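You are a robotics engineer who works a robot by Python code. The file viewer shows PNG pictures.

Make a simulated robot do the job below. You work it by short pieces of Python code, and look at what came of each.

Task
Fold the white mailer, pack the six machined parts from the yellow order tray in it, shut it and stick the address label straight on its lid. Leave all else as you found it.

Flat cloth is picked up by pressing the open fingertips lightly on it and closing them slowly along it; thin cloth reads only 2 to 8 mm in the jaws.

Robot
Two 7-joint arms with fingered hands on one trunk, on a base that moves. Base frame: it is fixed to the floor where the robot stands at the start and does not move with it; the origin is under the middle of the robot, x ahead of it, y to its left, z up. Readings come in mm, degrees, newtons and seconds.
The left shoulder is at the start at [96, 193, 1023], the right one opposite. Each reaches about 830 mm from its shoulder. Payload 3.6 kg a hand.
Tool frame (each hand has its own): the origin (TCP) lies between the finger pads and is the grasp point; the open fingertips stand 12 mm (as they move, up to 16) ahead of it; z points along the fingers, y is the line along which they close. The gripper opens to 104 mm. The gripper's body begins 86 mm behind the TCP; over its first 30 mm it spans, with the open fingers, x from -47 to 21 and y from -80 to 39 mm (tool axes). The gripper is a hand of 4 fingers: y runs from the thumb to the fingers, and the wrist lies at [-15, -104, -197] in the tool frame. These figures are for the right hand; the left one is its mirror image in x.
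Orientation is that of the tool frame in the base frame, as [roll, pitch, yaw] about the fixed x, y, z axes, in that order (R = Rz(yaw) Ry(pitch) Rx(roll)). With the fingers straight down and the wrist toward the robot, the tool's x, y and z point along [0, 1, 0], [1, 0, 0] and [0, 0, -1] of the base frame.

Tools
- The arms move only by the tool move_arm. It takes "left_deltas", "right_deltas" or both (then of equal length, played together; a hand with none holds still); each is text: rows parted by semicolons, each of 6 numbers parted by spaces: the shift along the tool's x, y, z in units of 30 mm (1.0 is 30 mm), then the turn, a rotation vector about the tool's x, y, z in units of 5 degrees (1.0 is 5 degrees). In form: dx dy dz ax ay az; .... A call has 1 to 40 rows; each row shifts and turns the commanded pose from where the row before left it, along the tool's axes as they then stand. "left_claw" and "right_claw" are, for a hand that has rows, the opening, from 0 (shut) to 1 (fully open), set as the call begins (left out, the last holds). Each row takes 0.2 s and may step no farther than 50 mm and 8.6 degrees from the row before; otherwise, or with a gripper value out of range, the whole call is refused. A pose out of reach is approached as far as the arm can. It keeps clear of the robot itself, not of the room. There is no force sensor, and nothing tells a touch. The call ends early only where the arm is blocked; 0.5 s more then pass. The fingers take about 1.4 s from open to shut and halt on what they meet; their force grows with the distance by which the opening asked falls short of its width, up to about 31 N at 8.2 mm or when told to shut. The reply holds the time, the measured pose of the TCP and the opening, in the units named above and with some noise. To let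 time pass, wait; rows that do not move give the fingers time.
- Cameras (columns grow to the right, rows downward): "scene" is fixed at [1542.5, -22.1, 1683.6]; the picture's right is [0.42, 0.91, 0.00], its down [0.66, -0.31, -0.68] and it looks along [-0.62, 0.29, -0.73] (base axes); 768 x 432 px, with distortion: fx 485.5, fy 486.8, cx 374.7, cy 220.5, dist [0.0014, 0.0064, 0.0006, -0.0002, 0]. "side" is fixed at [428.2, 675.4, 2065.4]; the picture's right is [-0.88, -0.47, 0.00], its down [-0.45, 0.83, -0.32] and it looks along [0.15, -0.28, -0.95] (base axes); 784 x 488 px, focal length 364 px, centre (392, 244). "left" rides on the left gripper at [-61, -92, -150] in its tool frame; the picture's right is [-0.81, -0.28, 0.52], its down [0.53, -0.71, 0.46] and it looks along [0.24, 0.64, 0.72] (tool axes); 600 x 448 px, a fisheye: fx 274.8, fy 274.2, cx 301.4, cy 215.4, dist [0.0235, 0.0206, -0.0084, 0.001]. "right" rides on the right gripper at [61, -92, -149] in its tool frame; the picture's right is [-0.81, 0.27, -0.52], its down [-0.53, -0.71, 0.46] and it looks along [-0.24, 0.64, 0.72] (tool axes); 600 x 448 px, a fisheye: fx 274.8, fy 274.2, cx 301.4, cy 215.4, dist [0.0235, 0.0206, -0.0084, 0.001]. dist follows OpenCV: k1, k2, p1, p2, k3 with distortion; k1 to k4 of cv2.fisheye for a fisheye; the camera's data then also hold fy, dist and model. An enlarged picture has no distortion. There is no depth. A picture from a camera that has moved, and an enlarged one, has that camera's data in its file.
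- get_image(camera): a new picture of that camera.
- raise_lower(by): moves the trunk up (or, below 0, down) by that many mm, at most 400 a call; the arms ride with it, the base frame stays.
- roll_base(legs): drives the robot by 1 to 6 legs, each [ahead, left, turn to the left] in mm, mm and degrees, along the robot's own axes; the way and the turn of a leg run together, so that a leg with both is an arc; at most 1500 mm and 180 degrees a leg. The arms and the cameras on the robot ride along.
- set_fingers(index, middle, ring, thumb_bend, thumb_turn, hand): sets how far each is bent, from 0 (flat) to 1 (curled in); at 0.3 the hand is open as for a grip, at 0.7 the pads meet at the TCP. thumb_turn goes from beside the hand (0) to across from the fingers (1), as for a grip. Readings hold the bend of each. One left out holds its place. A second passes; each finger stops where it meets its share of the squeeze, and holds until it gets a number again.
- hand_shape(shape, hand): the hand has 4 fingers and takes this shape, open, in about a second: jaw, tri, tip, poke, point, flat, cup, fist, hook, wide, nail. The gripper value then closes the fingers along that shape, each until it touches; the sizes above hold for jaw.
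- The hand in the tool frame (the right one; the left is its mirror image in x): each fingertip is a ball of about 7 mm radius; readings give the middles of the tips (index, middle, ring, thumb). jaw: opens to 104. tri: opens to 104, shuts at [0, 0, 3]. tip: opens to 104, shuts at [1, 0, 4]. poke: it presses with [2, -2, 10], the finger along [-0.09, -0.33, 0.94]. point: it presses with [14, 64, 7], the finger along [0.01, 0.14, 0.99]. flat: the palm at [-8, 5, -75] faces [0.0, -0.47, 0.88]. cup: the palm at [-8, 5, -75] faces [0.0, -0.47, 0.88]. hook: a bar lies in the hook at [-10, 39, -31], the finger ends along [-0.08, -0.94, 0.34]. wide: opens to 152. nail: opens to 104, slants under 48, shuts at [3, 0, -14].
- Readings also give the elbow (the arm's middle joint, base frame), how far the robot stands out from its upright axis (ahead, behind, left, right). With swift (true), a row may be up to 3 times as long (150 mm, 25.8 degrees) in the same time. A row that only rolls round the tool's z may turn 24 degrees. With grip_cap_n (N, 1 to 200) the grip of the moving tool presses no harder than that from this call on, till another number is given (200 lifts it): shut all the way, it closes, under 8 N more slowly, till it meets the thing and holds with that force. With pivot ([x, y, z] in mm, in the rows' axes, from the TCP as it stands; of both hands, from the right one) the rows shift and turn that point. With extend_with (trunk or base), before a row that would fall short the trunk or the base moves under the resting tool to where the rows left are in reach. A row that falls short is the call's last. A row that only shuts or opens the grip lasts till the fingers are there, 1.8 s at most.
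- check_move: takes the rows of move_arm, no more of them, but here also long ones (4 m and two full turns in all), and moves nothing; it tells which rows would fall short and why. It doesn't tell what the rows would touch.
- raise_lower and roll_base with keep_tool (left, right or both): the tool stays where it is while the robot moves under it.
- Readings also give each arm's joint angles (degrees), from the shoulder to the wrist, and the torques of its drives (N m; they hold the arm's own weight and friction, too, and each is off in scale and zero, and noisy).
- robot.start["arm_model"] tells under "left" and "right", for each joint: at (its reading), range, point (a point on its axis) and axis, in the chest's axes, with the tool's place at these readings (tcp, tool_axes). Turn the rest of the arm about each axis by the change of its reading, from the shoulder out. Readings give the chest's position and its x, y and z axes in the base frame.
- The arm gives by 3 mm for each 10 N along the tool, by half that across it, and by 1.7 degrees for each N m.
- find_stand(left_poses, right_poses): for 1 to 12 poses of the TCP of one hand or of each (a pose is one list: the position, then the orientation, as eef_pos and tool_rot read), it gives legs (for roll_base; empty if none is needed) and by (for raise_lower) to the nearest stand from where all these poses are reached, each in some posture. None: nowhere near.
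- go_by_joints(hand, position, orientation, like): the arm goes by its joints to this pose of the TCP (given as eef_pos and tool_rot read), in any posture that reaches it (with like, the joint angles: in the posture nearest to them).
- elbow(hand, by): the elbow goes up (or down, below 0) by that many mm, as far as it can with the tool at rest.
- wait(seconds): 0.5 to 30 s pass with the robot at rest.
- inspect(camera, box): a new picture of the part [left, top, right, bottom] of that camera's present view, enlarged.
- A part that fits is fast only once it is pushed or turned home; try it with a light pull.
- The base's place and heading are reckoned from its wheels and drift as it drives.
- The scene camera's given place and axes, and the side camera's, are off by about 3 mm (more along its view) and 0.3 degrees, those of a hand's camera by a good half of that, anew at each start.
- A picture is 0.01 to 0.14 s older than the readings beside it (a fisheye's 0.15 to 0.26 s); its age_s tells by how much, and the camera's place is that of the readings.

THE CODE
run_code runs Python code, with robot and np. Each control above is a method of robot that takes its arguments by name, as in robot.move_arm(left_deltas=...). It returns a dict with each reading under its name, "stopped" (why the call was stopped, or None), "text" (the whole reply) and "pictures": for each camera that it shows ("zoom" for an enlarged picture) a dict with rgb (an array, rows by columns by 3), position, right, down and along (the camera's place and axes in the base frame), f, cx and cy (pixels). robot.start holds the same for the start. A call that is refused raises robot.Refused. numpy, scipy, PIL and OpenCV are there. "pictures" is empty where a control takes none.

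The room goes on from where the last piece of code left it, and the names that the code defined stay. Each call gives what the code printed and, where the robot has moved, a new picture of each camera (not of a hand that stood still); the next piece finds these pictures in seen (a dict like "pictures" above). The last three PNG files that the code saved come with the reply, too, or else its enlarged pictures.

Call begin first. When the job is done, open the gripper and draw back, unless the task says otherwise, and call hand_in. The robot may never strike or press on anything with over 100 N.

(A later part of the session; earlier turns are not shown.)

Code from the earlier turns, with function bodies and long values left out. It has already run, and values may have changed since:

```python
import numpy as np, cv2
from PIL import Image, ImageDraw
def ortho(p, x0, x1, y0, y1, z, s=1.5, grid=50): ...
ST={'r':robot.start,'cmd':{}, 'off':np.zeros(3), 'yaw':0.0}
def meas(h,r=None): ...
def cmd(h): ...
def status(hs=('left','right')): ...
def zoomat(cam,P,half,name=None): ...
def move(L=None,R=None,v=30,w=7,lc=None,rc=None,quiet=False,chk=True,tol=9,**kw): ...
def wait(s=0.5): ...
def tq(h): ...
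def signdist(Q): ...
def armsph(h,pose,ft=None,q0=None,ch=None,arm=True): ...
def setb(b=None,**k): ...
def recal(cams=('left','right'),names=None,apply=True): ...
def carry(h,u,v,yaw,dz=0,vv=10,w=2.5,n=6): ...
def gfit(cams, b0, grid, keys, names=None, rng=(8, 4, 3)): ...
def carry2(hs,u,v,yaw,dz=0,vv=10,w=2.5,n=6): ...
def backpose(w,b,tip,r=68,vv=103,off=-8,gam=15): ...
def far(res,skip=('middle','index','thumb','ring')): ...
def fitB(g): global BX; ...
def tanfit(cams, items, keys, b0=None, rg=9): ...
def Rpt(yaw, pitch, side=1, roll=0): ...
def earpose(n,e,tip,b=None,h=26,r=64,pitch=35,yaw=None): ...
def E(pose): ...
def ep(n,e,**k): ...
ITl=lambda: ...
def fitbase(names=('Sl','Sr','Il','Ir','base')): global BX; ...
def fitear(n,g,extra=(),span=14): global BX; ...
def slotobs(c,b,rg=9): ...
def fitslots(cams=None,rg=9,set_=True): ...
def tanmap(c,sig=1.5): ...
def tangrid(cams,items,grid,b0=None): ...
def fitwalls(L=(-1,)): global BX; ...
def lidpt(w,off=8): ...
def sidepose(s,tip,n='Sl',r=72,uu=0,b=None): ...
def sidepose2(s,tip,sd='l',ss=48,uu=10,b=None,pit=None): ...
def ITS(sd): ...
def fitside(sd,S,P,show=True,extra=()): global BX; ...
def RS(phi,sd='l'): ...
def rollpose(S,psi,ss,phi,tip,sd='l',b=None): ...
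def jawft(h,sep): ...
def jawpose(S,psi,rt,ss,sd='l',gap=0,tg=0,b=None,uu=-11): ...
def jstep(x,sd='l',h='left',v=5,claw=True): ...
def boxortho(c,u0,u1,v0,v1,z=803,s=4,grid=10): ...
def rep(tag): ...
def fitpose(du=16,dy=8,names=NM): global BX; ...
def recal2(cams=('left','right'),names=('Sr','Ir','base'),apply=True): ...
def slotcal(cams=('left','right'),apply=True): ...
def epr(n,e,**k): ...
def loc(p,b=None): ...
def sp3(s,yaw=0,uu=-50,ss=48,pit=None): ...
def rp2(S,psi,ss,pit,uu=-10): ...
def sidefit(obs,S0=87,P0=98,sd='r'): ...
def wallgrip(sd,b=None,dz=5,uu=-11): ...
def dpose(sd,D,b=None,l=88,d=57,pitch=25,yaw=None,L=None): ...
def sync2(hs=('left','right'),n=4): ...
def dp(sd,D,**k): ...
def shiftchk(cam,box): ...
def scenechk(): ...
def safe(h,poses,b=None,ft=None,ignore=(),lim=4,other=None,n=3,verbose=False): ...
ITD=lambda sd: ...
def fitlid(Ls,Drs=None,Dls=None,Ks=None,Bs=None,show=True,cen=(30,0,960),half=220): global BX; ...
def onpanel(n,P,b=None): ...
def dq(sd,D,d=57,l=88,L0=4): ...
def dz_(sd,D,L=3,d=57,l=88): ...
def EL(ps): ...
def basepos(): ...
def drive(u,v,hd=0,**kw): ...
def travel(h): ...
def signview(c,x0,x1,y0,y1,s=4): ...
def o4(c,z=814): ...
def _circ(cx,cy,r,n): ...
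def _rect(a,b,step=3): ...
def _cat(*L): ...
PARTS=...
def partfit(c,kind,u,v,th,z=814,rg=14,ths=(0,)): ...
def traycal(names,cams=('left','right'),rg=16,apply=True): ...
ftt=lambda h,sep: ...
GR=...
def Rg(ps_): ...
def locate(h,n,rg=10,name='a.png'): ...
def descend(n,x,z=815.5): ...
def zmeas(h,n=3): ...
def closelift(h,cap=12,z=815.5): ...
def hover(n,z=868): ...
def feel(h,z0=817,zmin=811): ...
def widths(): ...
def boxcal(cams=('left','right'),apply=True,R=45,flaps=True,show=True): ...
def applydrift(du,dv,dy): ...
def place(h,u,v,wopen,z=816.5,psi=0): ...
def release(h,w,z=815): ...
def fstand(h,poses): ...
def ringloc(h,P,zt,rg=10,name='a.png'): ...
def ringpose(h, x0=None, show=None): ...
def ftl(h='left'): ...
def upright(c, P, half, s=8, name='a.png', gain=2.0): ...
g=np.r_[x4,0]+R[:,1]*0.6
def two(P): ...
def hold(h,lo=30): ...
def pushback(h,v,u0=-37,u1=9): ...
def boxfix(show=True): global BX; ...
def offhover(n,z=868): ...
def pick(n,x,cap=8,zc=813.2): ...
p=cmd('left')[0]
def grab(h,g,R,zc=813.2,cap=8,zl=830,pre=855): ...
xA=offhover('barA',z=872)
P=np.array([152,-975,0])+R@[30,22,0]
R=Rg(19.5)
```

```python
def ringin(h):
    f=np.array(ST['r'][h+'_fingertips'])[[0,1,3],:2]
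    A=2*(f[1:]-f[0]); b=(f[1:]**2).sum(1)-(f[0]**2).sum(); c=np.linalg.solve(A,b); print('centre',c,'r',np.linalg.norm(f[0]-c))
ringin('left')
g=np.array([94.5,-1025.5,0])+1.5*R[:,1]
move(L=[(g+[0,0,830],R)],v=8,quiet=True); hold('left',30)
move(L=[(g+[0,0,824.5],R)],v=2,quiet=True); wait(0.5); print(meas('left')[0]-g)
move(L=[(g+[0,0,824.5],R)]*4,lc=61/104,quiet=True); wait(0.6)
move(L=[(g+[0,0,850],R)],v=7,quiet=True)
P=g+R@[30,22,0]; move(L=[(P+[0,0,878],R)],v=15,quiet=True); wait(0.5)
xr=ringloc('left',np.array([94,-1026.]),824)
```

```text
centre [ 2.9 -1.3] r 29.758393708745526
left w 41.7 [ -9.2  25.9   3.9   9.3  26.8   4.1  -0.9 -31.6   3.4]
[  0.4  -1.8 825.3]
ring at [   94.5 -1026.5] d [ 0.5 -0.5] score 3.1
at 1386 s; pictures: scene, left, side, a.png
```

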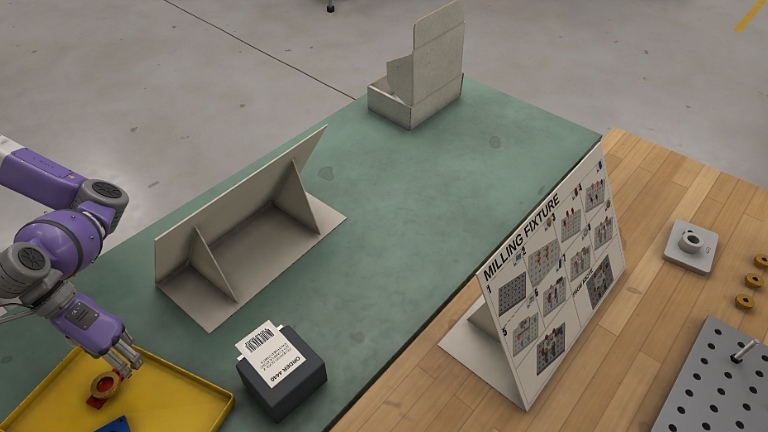

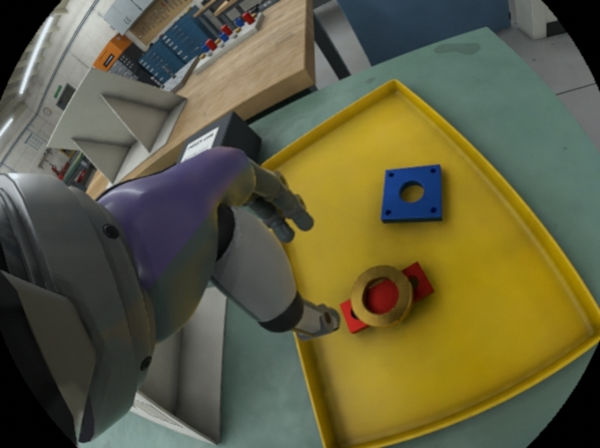

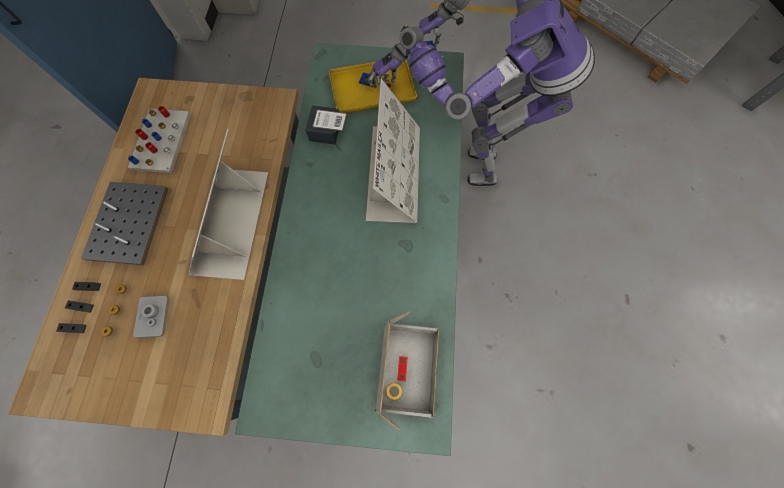

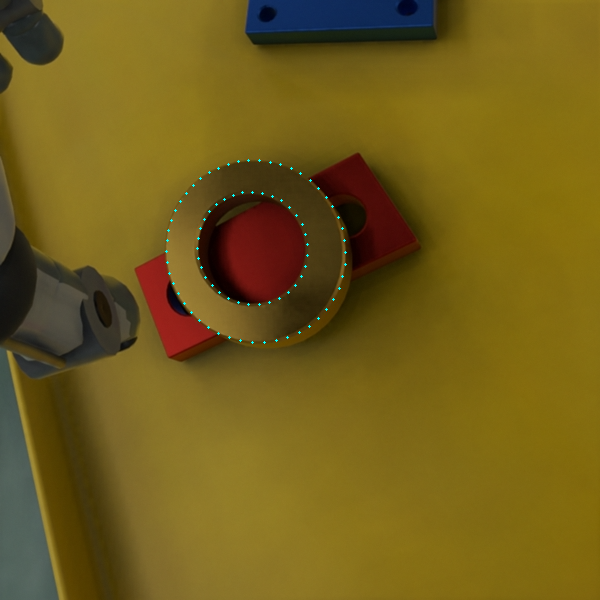

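```python
def shake(h,p,R,lo,t=10):
    H=h[0].upper(); ims=[ringpose(h)[0]['rgb']]
    move(**{H:[(p+[0,0,30],R),(p,R)]*3+[(p+[-15,0,3],R),(p+[12,0,3],R)]*2+[(p+[0,-25,3],R),(p+[0,3,3],R)]*2+[(p,R)]},v=35,quiet=True); hold(h,lo); ims.append(ringpose(h)[0]['rgb'])
    wait(t); hold(h,lo); ims.append(ringpose(h)[0]['rgb'])
    Image.fromarray(np.hstack(ims)).resize((1350,450)).save('a.png')
g=xr+0.5*R[:2,0]
grab('left',g,R,zc=815.5,zl=830,cap=9); hold('left',30); ringin('left')
shake('left',np.r_[g,830.],R,30,t=20); ringin('left'); hold('right',40)
```

```text
pre [  1.4  -0.5 822.2] dtq [ 0.   0.7  0.3  0.3 -0.1  0.  -0. ] down [ -1.3  -0.7 816.9] [ -9.   36.7   4.1   9.2  36.7   3.5  -0.1 -39.    3.3] dtq [ 0.2  0.3 -0.1 -0.1  0.1 -0.   0. ]
closed 24.7 [ -8.8  17.5   4.    8.   18.    4.5  -0.1 -20.2   2.9]
left w 18.3 [ -8.9  12.6   2.8   9.5  13.3   4.4  -0.6 -16.8   1.8]
Traceback (most recent call last):
  File "code201", line 7, in <module>
    grab('left',g,R,zc=815.5,zl=830,cap=9); hold('left',30); ringin('left')
                                            ~~~~^^^^^^^^^^^
  File "code181", line 3, in hold
    if w<lo: raise RuntimeError('lost it')
             ^^^^^^^^^^^^^^^^^^^^^^^^^^^^^
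RuntimeError: lost it
at 1397 s; pictures: scene, left, side
```

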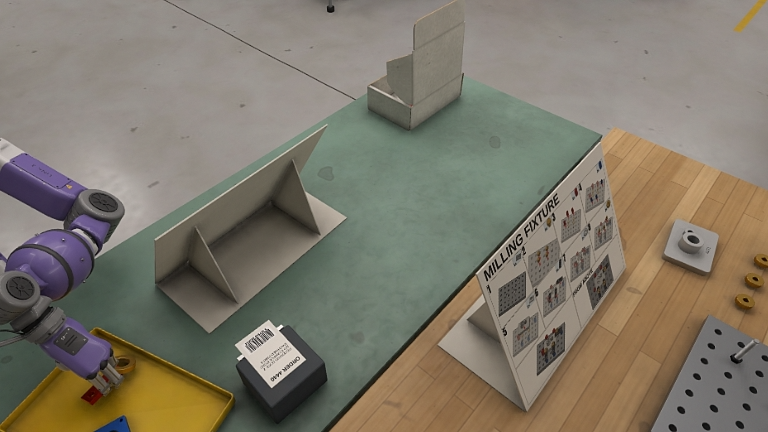

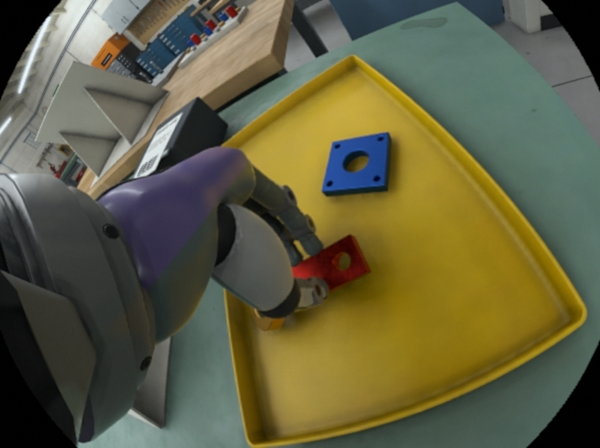

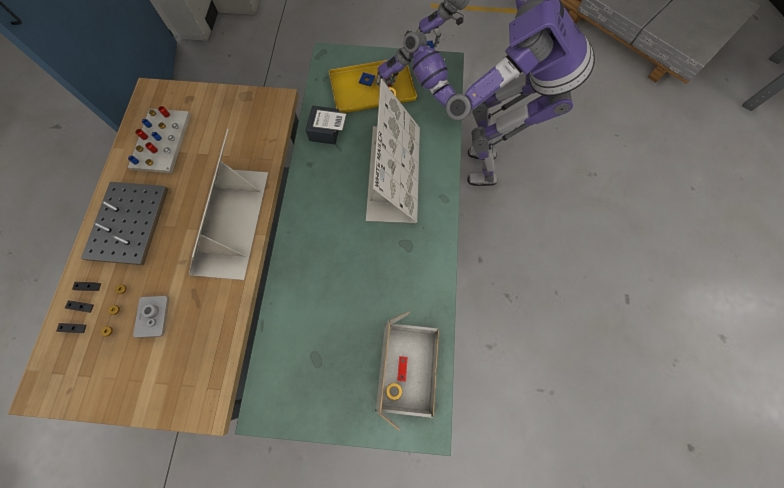

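```python
a=zoomat('right',[90,-1010,825],70); b=zoomat('scene',[90,-1010,825],80); c=zoomat('left',[90,-1010,825],60)
Image.fromarray(a['rgb']).save('a.png'); Image.fromarray(b['rgb']).save('b.png'); Image.fromarray(c['rgb']).save('c.png'); print(ST['r']['left_fingertips'], ST['r'].get('left_finger_bends'), [k for k in ST['r'] if 'left' in k])
```

```text
[[-8.9, 12.6, 2.8], [9.5, 13.3, 4.4], [25.3, -4.6, -65.9], [-0.6, -16.8, 1.8]] None ['left_eef_pos', 'left_tool_rot', 'left_grip_width', 'left_shape', 'left_bend', 'left_fingertips', 'left_joint angles', 'left_joint torques', 'left_elbow', "left joints allow a turn about the tool's z of", 'trunk travel left (down, up)']
at 1397 s; pictures: a.png, b.png, c.png
```

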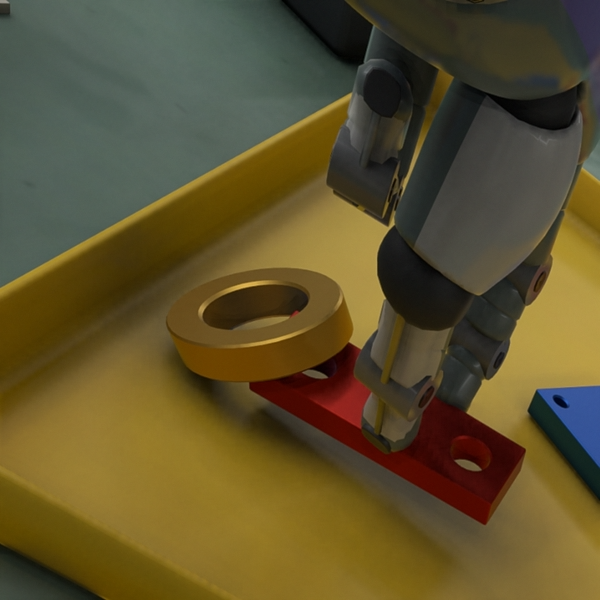

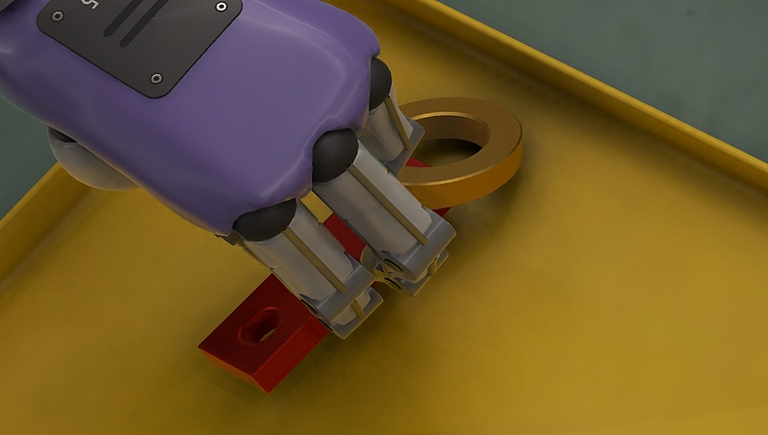

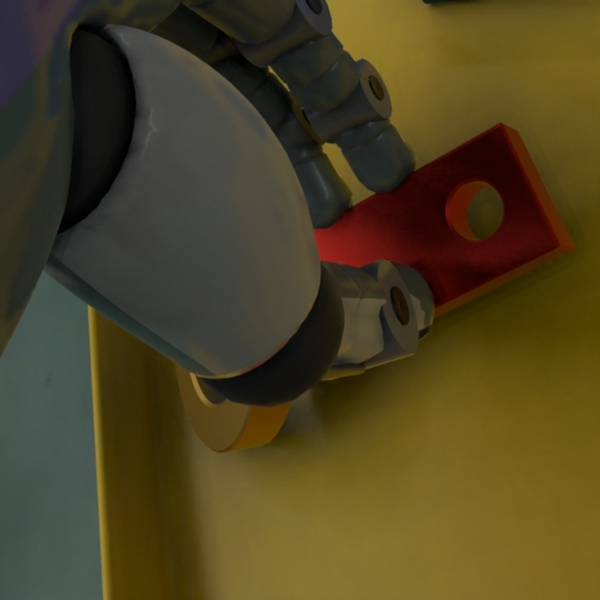

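```python
g=np.r_[cmd('left')[0][:2],0]
move(L=[(g+[0,0,821],R)],v=2,quiet=True); move(L=[(g+[0,0,821],R)]*3,lc=36/104,quiet=True); wait(0.5)
move(L=[(g+[0,0,815.5],R)],v=2,quiet=True); move(L=[(g+[0,0,815.5],R)]*3,lc=0.0,grip_cap_n=8,quiet=True); wait(1.0); hold('left',10)
g2=g-42*R[:,0]-18*R[:,1]
move(L=[(g2+[0,0,816],R)],v=4,quiet=True); move(L=[(g2+[0,0,815.5],R)]*3,lc=36/104,quiet=True); wait(0.5)
move(L=[(g2+[0,0,850],R)],v=8,quiet=True); print(g2)
P=np.array([80,-992,0])+R@[30,22,0]; move(L=[(P+[0,0,872],R)],v=15,quiet=True); wait(0.5)
xr=ringloc('left',np.array([80,-992.]),815,rg=22)
```

```text
left w 22.0 [ -8.7  14.7   4.3   8.7  16.6   3.8   1.  -22.5   2.9]
[   91.4 -1071.6     0. ]
ring at [  61. -971.] d [-19.  21.] score 1.1
at 1412 s; pictures: scene, left, side, a.png
```

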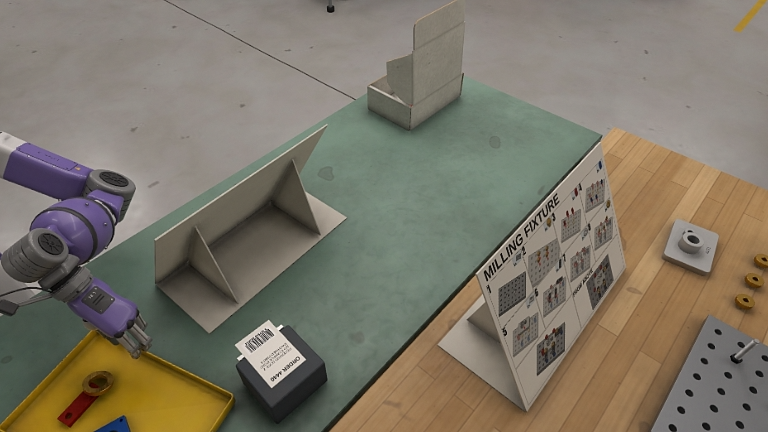

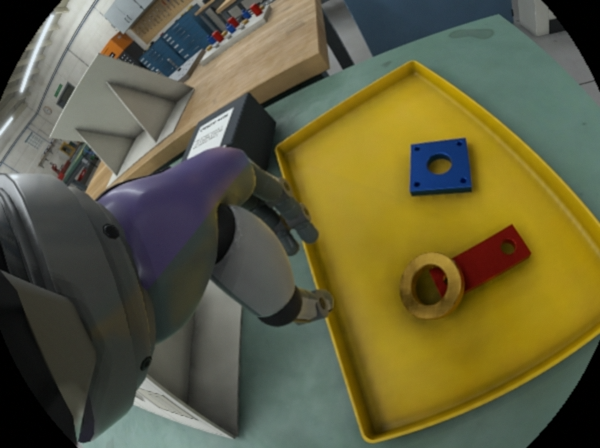

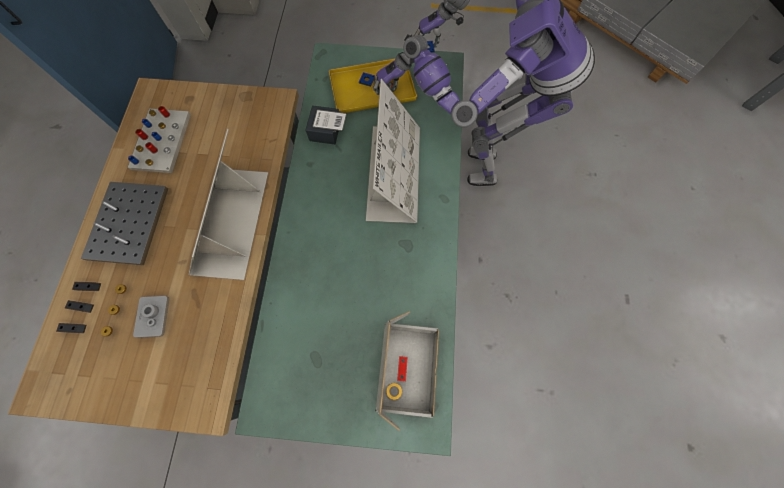

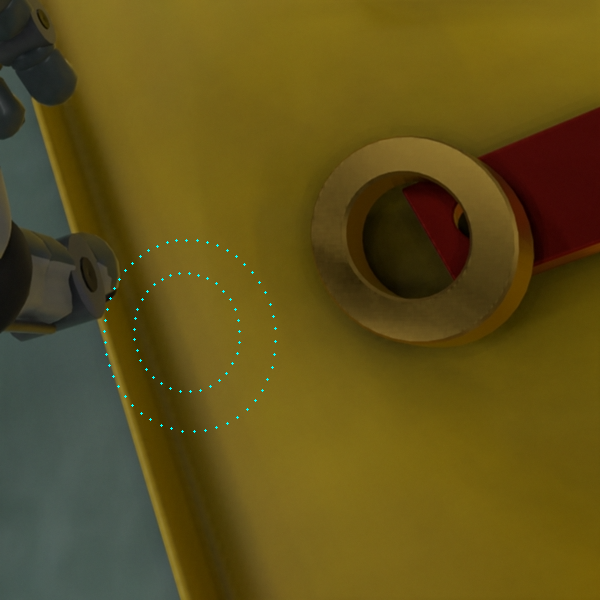

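```python
a=zoomat('left',[82,-1025,818],50); b=zoomat('right',[82,-1025,818],50)
Image.fromarray(a['rgb']).save('a.png'); Image.fromarray(b['rgb']).save('b.png')
I=np.hstack([np.array(ortho(c,40,130,-1070,-980,822,5,10)) for c in (a,b)]); Image.fromarray(I).save('c.png')
```

```text
at 1412 s; pictures: a.png, b.png, c.png
```

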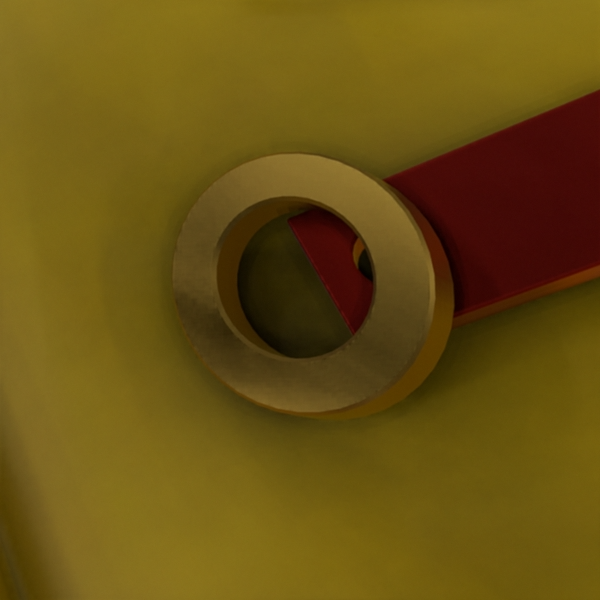

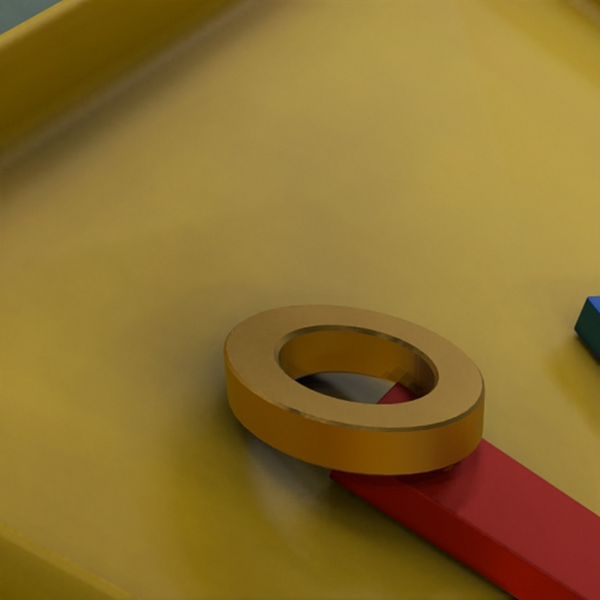

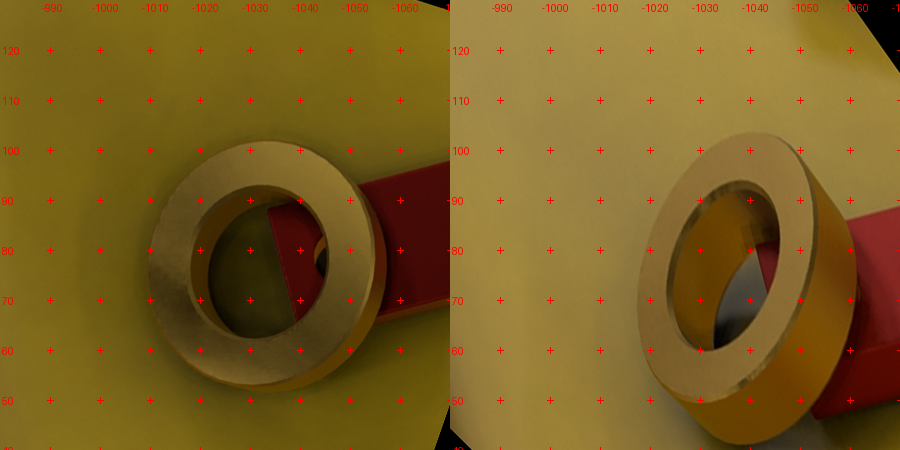

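```python
th=np.array(ST['r']['left_fingertips'][3]); print(th)
def thpose(P,R,th=th): return (np.array(P,float)-R@th,R)
move(L=[thpose([78,-1027.5,850],R),thpose([78,-1027.5,830],R)],v=12,quiet=True); t0=tq('left')
move(L=[thpose([78,-1027.5,817],R)],v=3); print(tq('left')-t0); z1=zoomat('right',[82,-1025,818],50)
move(L=[thpose([80,-1010,816],R),thpose([88,-995,813],R),thpose([98,-986,813],R)],v=4); z2=zoomat('right',[82,-1010,818],50)
move(L=[thpose([94,-990,813],R),thpose([94,-990,845],R)],v=6,quiet=True)
P=np.array([93,-993,0])+R@[30,22,0]; move(L=[(P+[0,0,868],R)],lc=19/104,v=15,quiet=True); wait(0.5)
xr=ringloc('left',np.array([93,-993.]),815,rg=15); Image.fromarray(np.hstack([z1['rgb'],z2['rgb']])).save('b.png')
```

```text
[  0.4 -26.6   2.8]
left t=1416 p [  104.6 -1019.6   820.5] err [ 1.4 -0.6  0.7] 0.2deg w 37.3 q [77, 27, -45, 100, 18, -95, 60] elb [-198. -849.  929.]
[-0.5 -0.4 -0.6 -0.1 -0.   0.   0. ]
left t=1419 p [ 123.3 -977.6  817.3] err [ 0.  -0.1  1.5] 0.2deg w 34.0 q [77, 31, -42, 96, 20, -90, 56] elb [-202. -835.  937.]
ring at [  95.5 -995. ] d [ 2.5 -2. ] score 2.3
at 1422 s; pictures: scene, left, side, a.png, b.png
```

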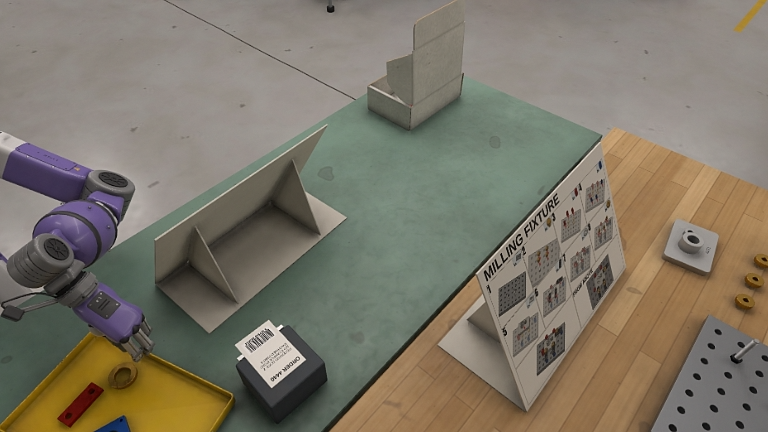

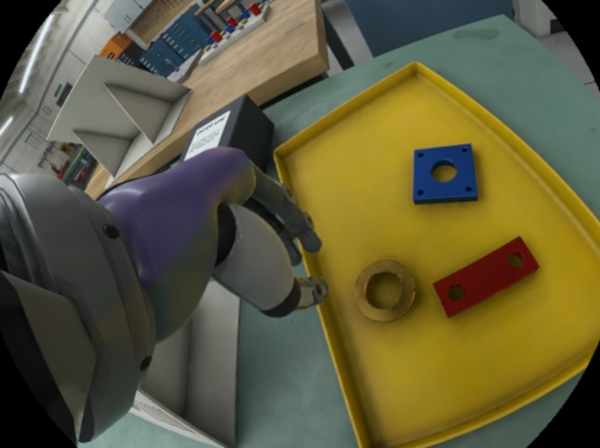

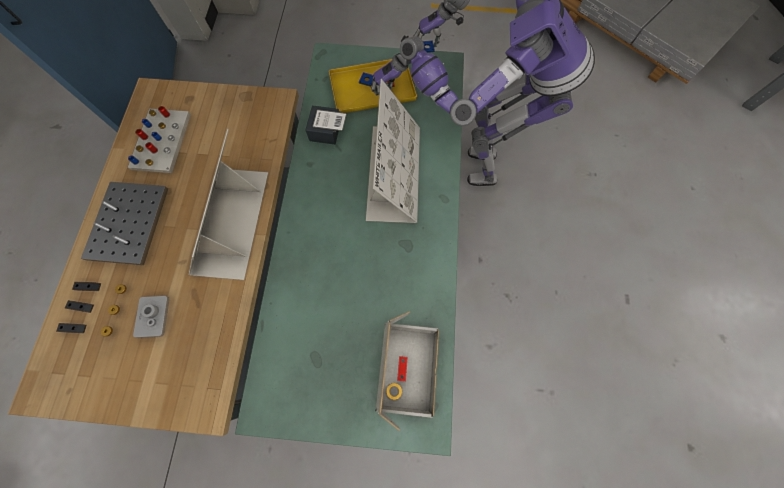

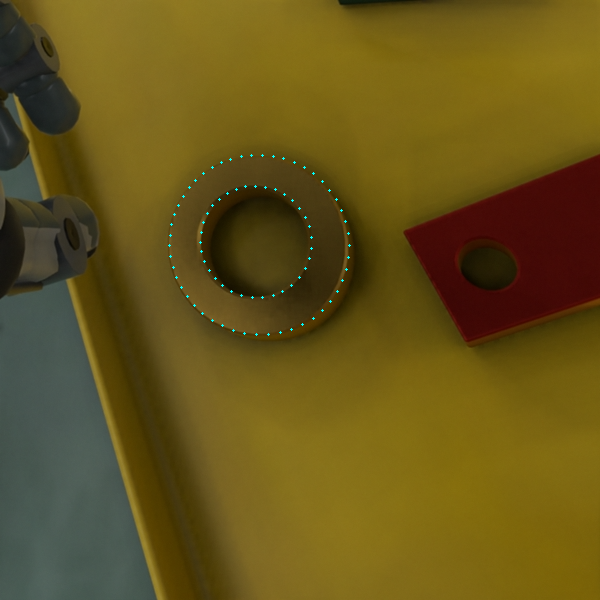

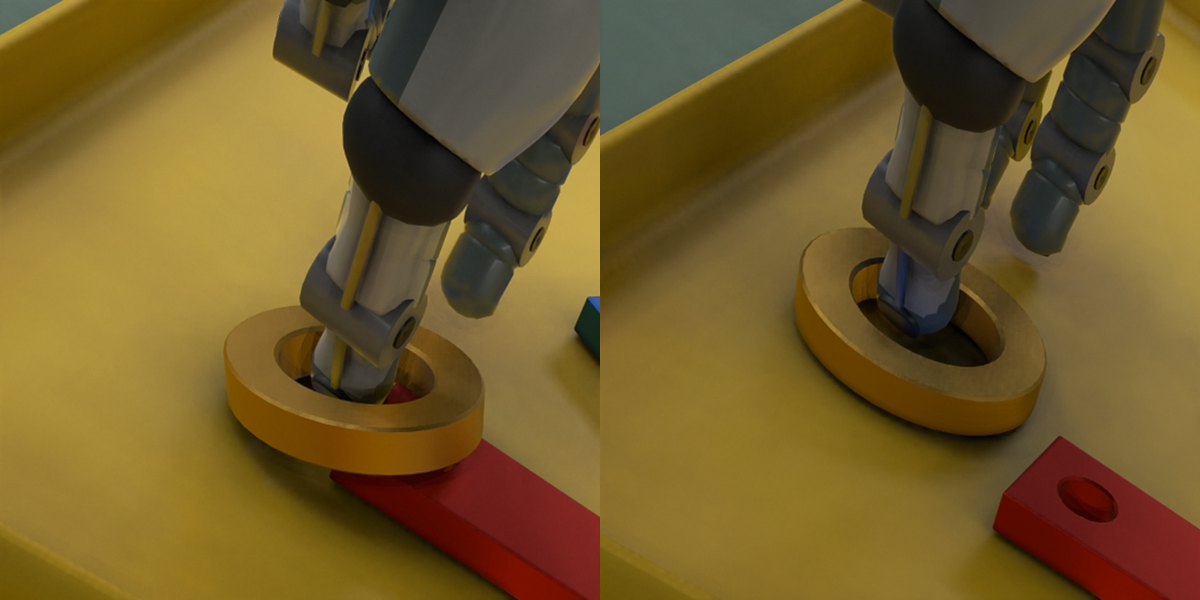

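```python
g=xr+19.5*R[:2,1]
grab('left',g,R,zc=813.2,zl=828,cap=12,pre=850); hold('left',3)
def side_(): return zoomat('right',meas('left')[0]-19*R[:,1]-[0,0,5],45)['rgb']
i1=side_(); p=np.r_[g,828.]
move(L=[(p+[0,0,30],R),(p,R)]*3+[(p+[-15,0,3],R),(p+[12,0,3],R)]*2+[(p+[0,-15,8],R),(p+[0,10,8],R)]*2+[(p,R)],v=35,quiet=True); hold('left',3); i2=side_()
wait(25); hold('left',3); i3=side_()
Image.fromarray(np.hstack([i1,i2,i3])).resize((1500,500)).save('a.png')
```

```text
pre [ -1.   -0.8 817.3] dtq [ 0.2 -1.   0.1  0.2 -0.   0.   0.1] down [  1.3  -0.6 815.9] [ -9.   16.2   4.    7.9  15.6   2.4  -0.9 -17.1   2.8] dtq [-1.8  0.3 -0.8 -1.4  0.4 -0.4 -0.1]
closed 2.0 [ -9.2   8.3   4.4   9.3   7.4   4.7   0.2 -10.    3.7]
left w 1.1 [-9.2  8.3  4.4  7.6  8.7  4.3 -0.1 -8.7  3.4]
Traceback (most recent call last):
  File "code206", line 2, in <module>
    grab('left',g,R,zc=813.2,zl=828,cap=12,pre=850); hold('left',3)
                                                     ~~~~^^^^^^^^^^
  File "code181", line 3, in hold
    if w<lo: raise RuntimeError('lost it')
             ^^^^^^^^^^^^^^^^^^^^^^^^^^^^^
RuntimeError: lost it
at 1432 s; pictures: scene, left, side
```

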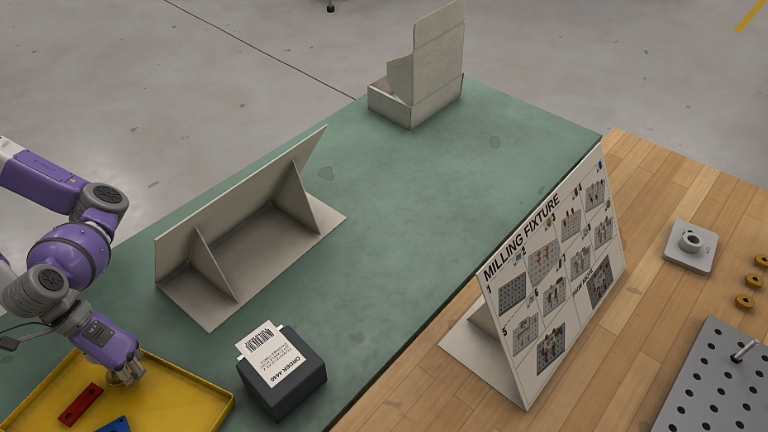

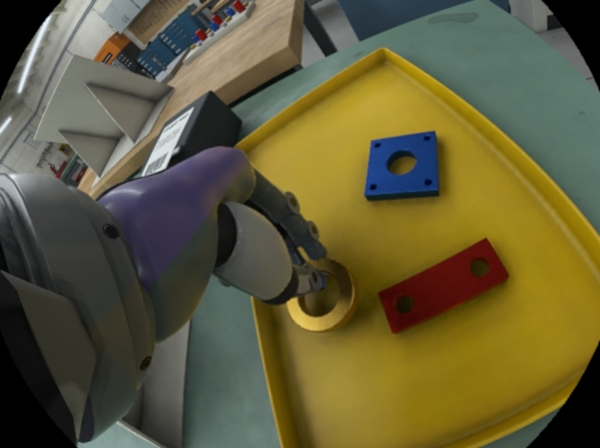

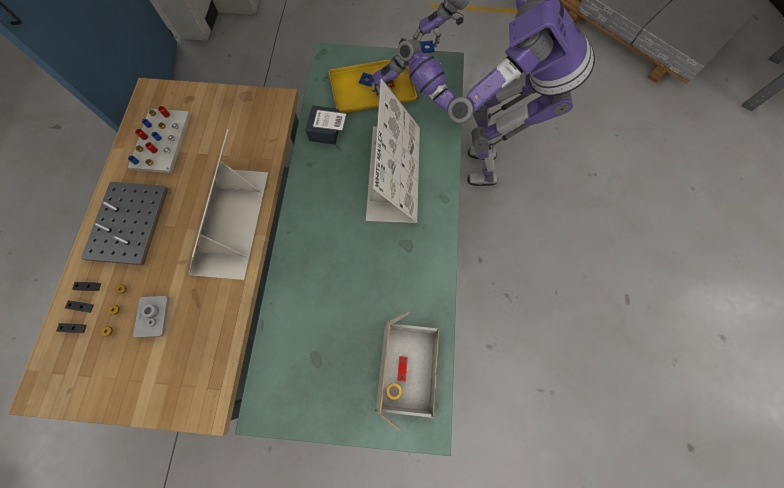

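```python
def side_(): return zoomat('right',meas('left')[0]-19*R[:,1]-[0,0,5],45)['rgb']
i1=side_(); Image.fromarray(i1).save('a.png'); Image.fromarray(zoomat('scene',meas('left')[0]-19*R[:,1]-[0,0,5],60)['rgb']).save('b.png')
```

```text
at 1432 s; pictures: a.png, b.png
```

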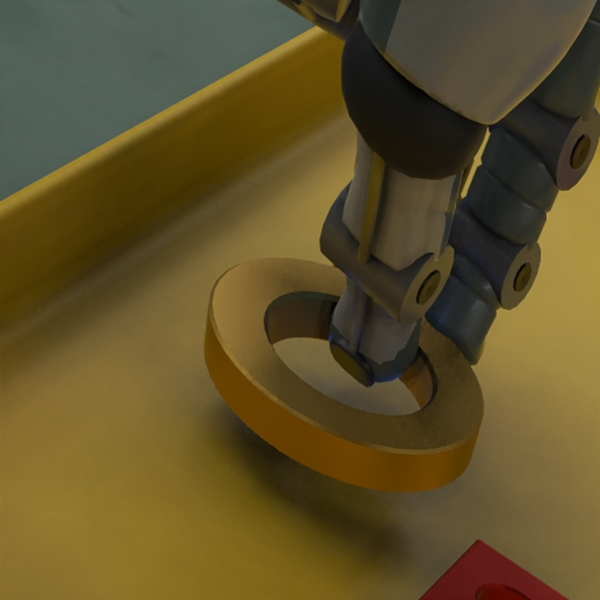

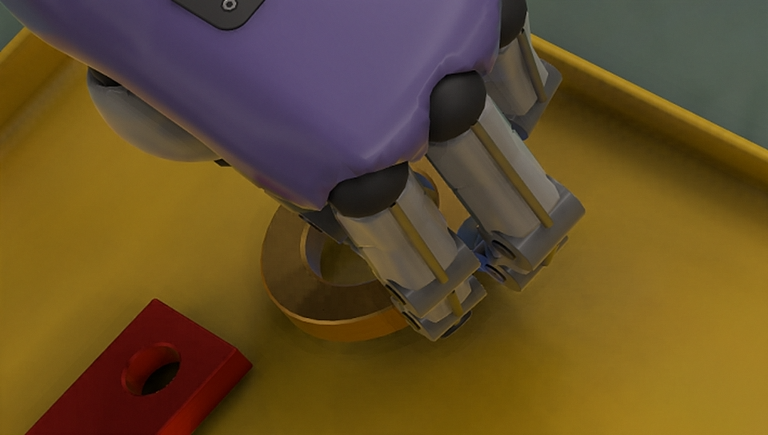

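```python
p=np.r_[g,828.]
move(L=[(p+[0,0,30],R),(p,R)]*3+[(p+[-15,0,3],R),(p+[12,0,3],R)]*2+[(p+[0,-15,8],R),(p+[0,10,8],R)]*2+[(p,R)],v=35,quiet=True); hold('left',-1); i2=side_()
wait(30); hold('left',-1); i3=side_(); hold('right',40)
Image.fromarray(np.hstack([i1,i2,i3])).resize((1500,500)).save('a.png'); Image.fromarray(ringpose('right')[0]['rgb']).save('b.png')
```

```text
left w 0.6 [-8.5  5.6  3.1  8.9  4.9  3.5  0.3 -2.4  1.1]
left w 0.6 [-8.5  5.6  3.1  8.9  4.9  3.5  0.3 -2.4  1.1]
right w 50.0 [  8.9  30.3   3.8  -9.   31.9   4.5  -0.2 -35.1   2.9]
at 1465 s; pictures: scene, side, a.png, b.png
```

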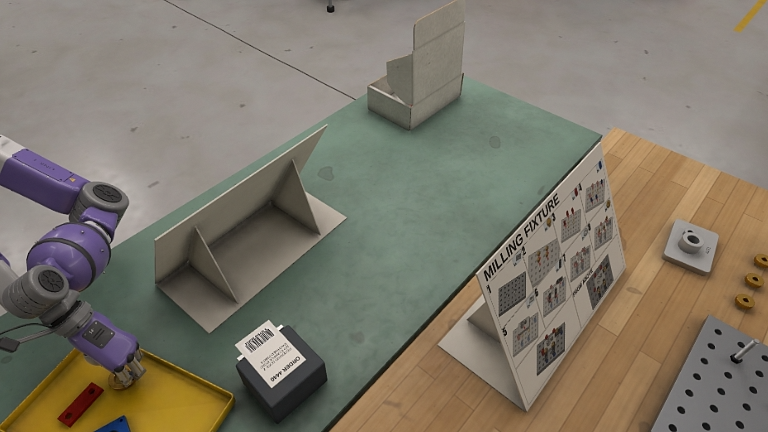

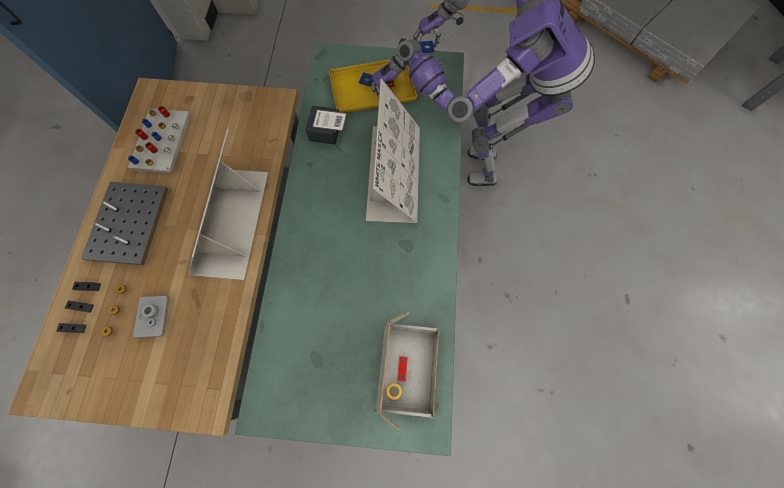

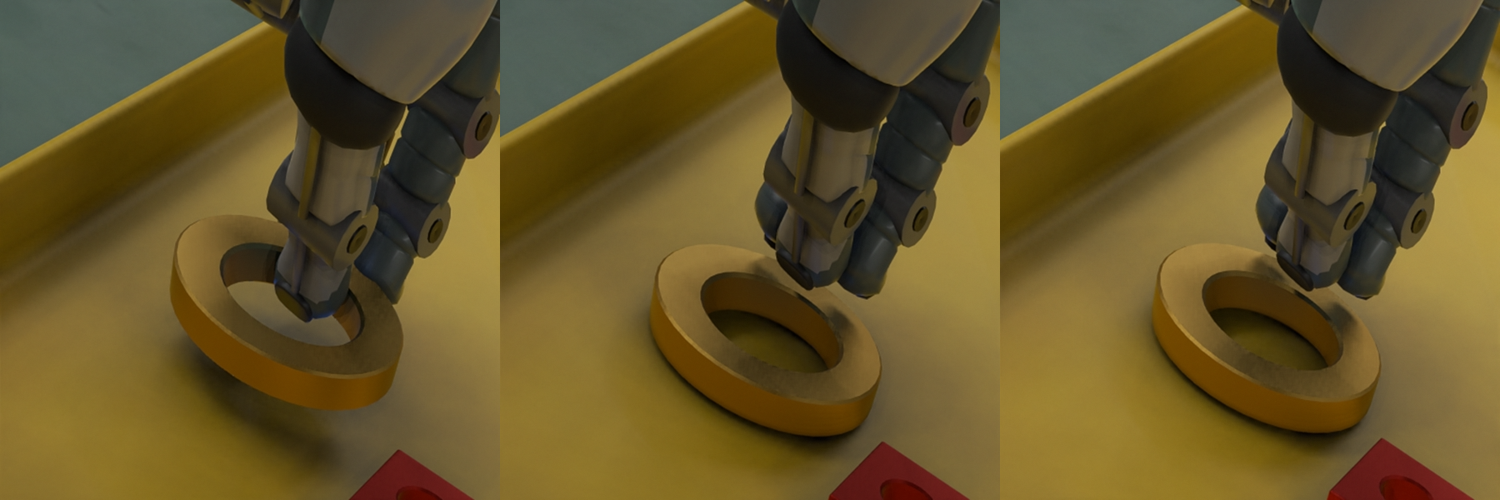

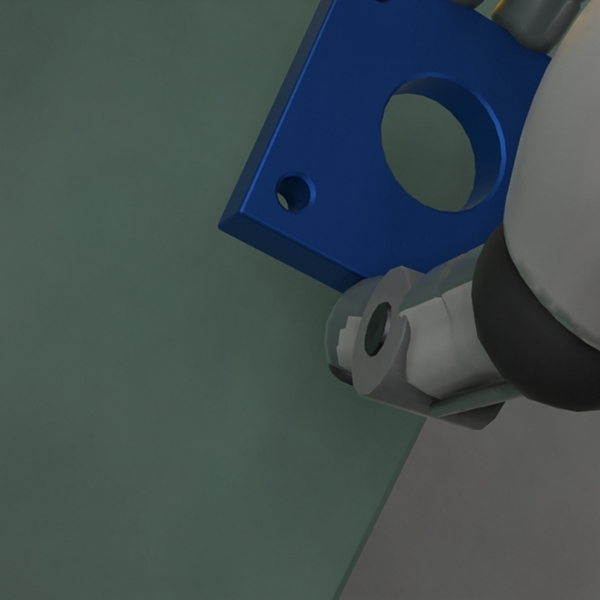

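```python
p=cmd('left')[0]; move(L=[(np.r_[p[:2],850.],R)],v=10,quiet=True)
P=np.array([95,-995,0])+R@[30,22,0]; move(L=[(P+[0,0,868],R)],lc=62/104,v=15,grip_cap_n=200,quiet=True); wait(0.5)
xr=ringloc('left',np.array([95,-995.]),814,rg=15)
PARTS['barA']=['bar',90,-1072,19.5]; xA=locate('left','barA',name='b.png')
```

```text
ring at [  98. -998.] d [ 3. -3.] score 2.3
barA seen at [   89.5 -1074.     16.5] d [-0.5 -2. ] score 2.1
at 1468 s; pictures: scene, left, side, a.png, b.png
```

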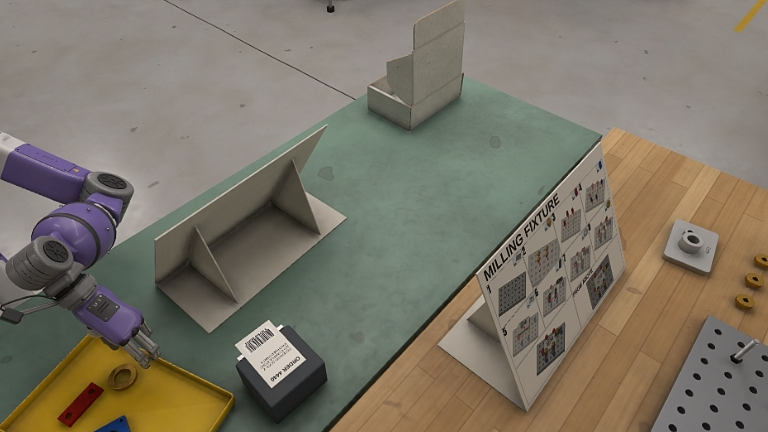

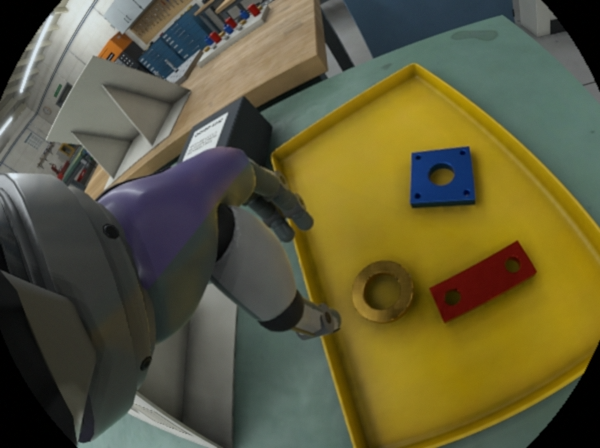

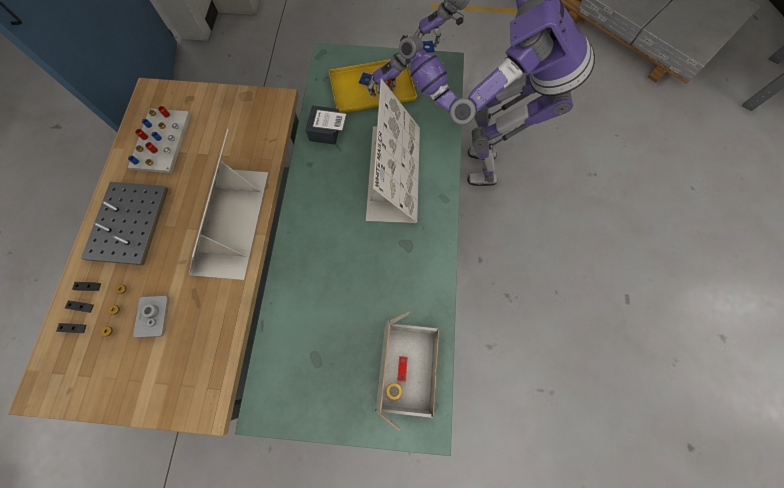

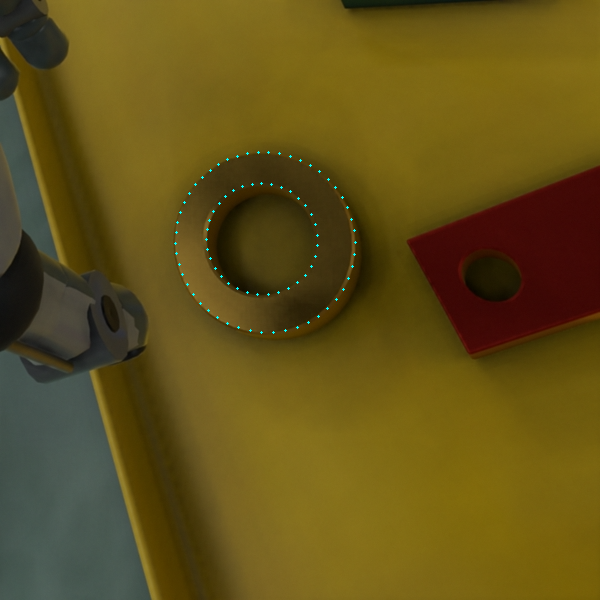

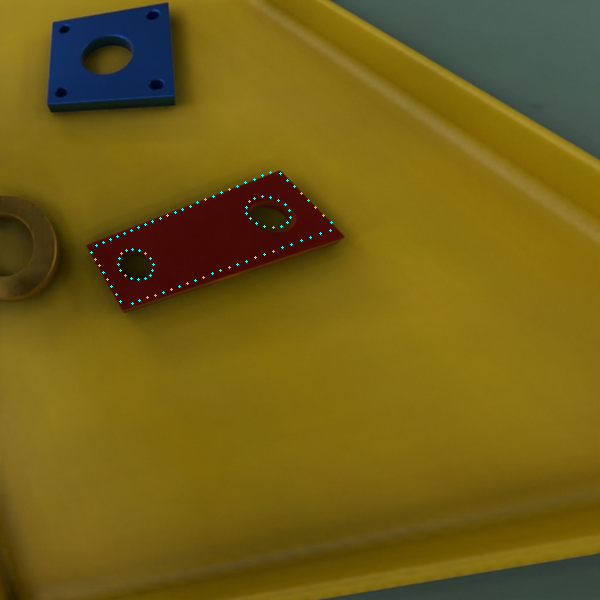

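```python
R=Rg(18)
grab('left',xr+1.0*R[:2,0]-1.0*R[:2,1],R,zc=812.5,zl=830); hold('left',30); ringin('left')
g=np.array([90,-1070,0])+1.5*R[:,1]
move(L=safe('left',[(g+[0,0,830],R)],lim=8,other=armsph('right',meas('right'))),v=8,quiet=True); hold('left',30)
move(L=[(g+[0,0,824.5],R)],v=2,quiet=True); wait(0.5); print(meas('left')[0]-g)
move(L=[(g+[0,0,824.5],R)]*4,lc=61/104,quiet=True); wait(0.6)
move(L=[(g+[0,0,850],R)],v=7,quiet=True)
P=g+R@[30,22,0]; move(L=[(P+[0,0,878],R)],v=15,quiet=True); wait(0.5)
xr=ringloc('left',np.array([90,-1070.]),824); Image.fromarray(zoomat('right',[90,-1070,820],50)['rgb']).save('b.png')
```

```text
pre [  0.4  -0.  817.7] dtq [-0.1 -0.1  0.2 -0.1 -0.1  0.   0. ] down [  0.5   0.1 816.1] [ -9.1  38.    3.7   7.5  37.8   4.6   0.4 -38.7   3.5] dtq [-2.2 -0.4 -1.5 -1.1  0.7 -0.4 -0.1]
closed 39.7 [ -8.3  22.3   4.2   8.7  24.6   4.   -0.5 -33.9   3. ]
left w 38.9 [ -9.9  22.3   4.    8.7  24.6   4.    1.2 -34.1   3.2]
centre [ 2.9 -4.5] r 29.663951431384028
left w 39.7 [ -9.9  22.3   4.    8.7  24.6   4.    1.2 -34.1   3.2]
[  0.4   0.7 825.3]
ring at [   88.  -1067.5] d [-2.   2.5] score 3.0
at 1487 s; pictures: scene, left, side, a.png, b.png
```

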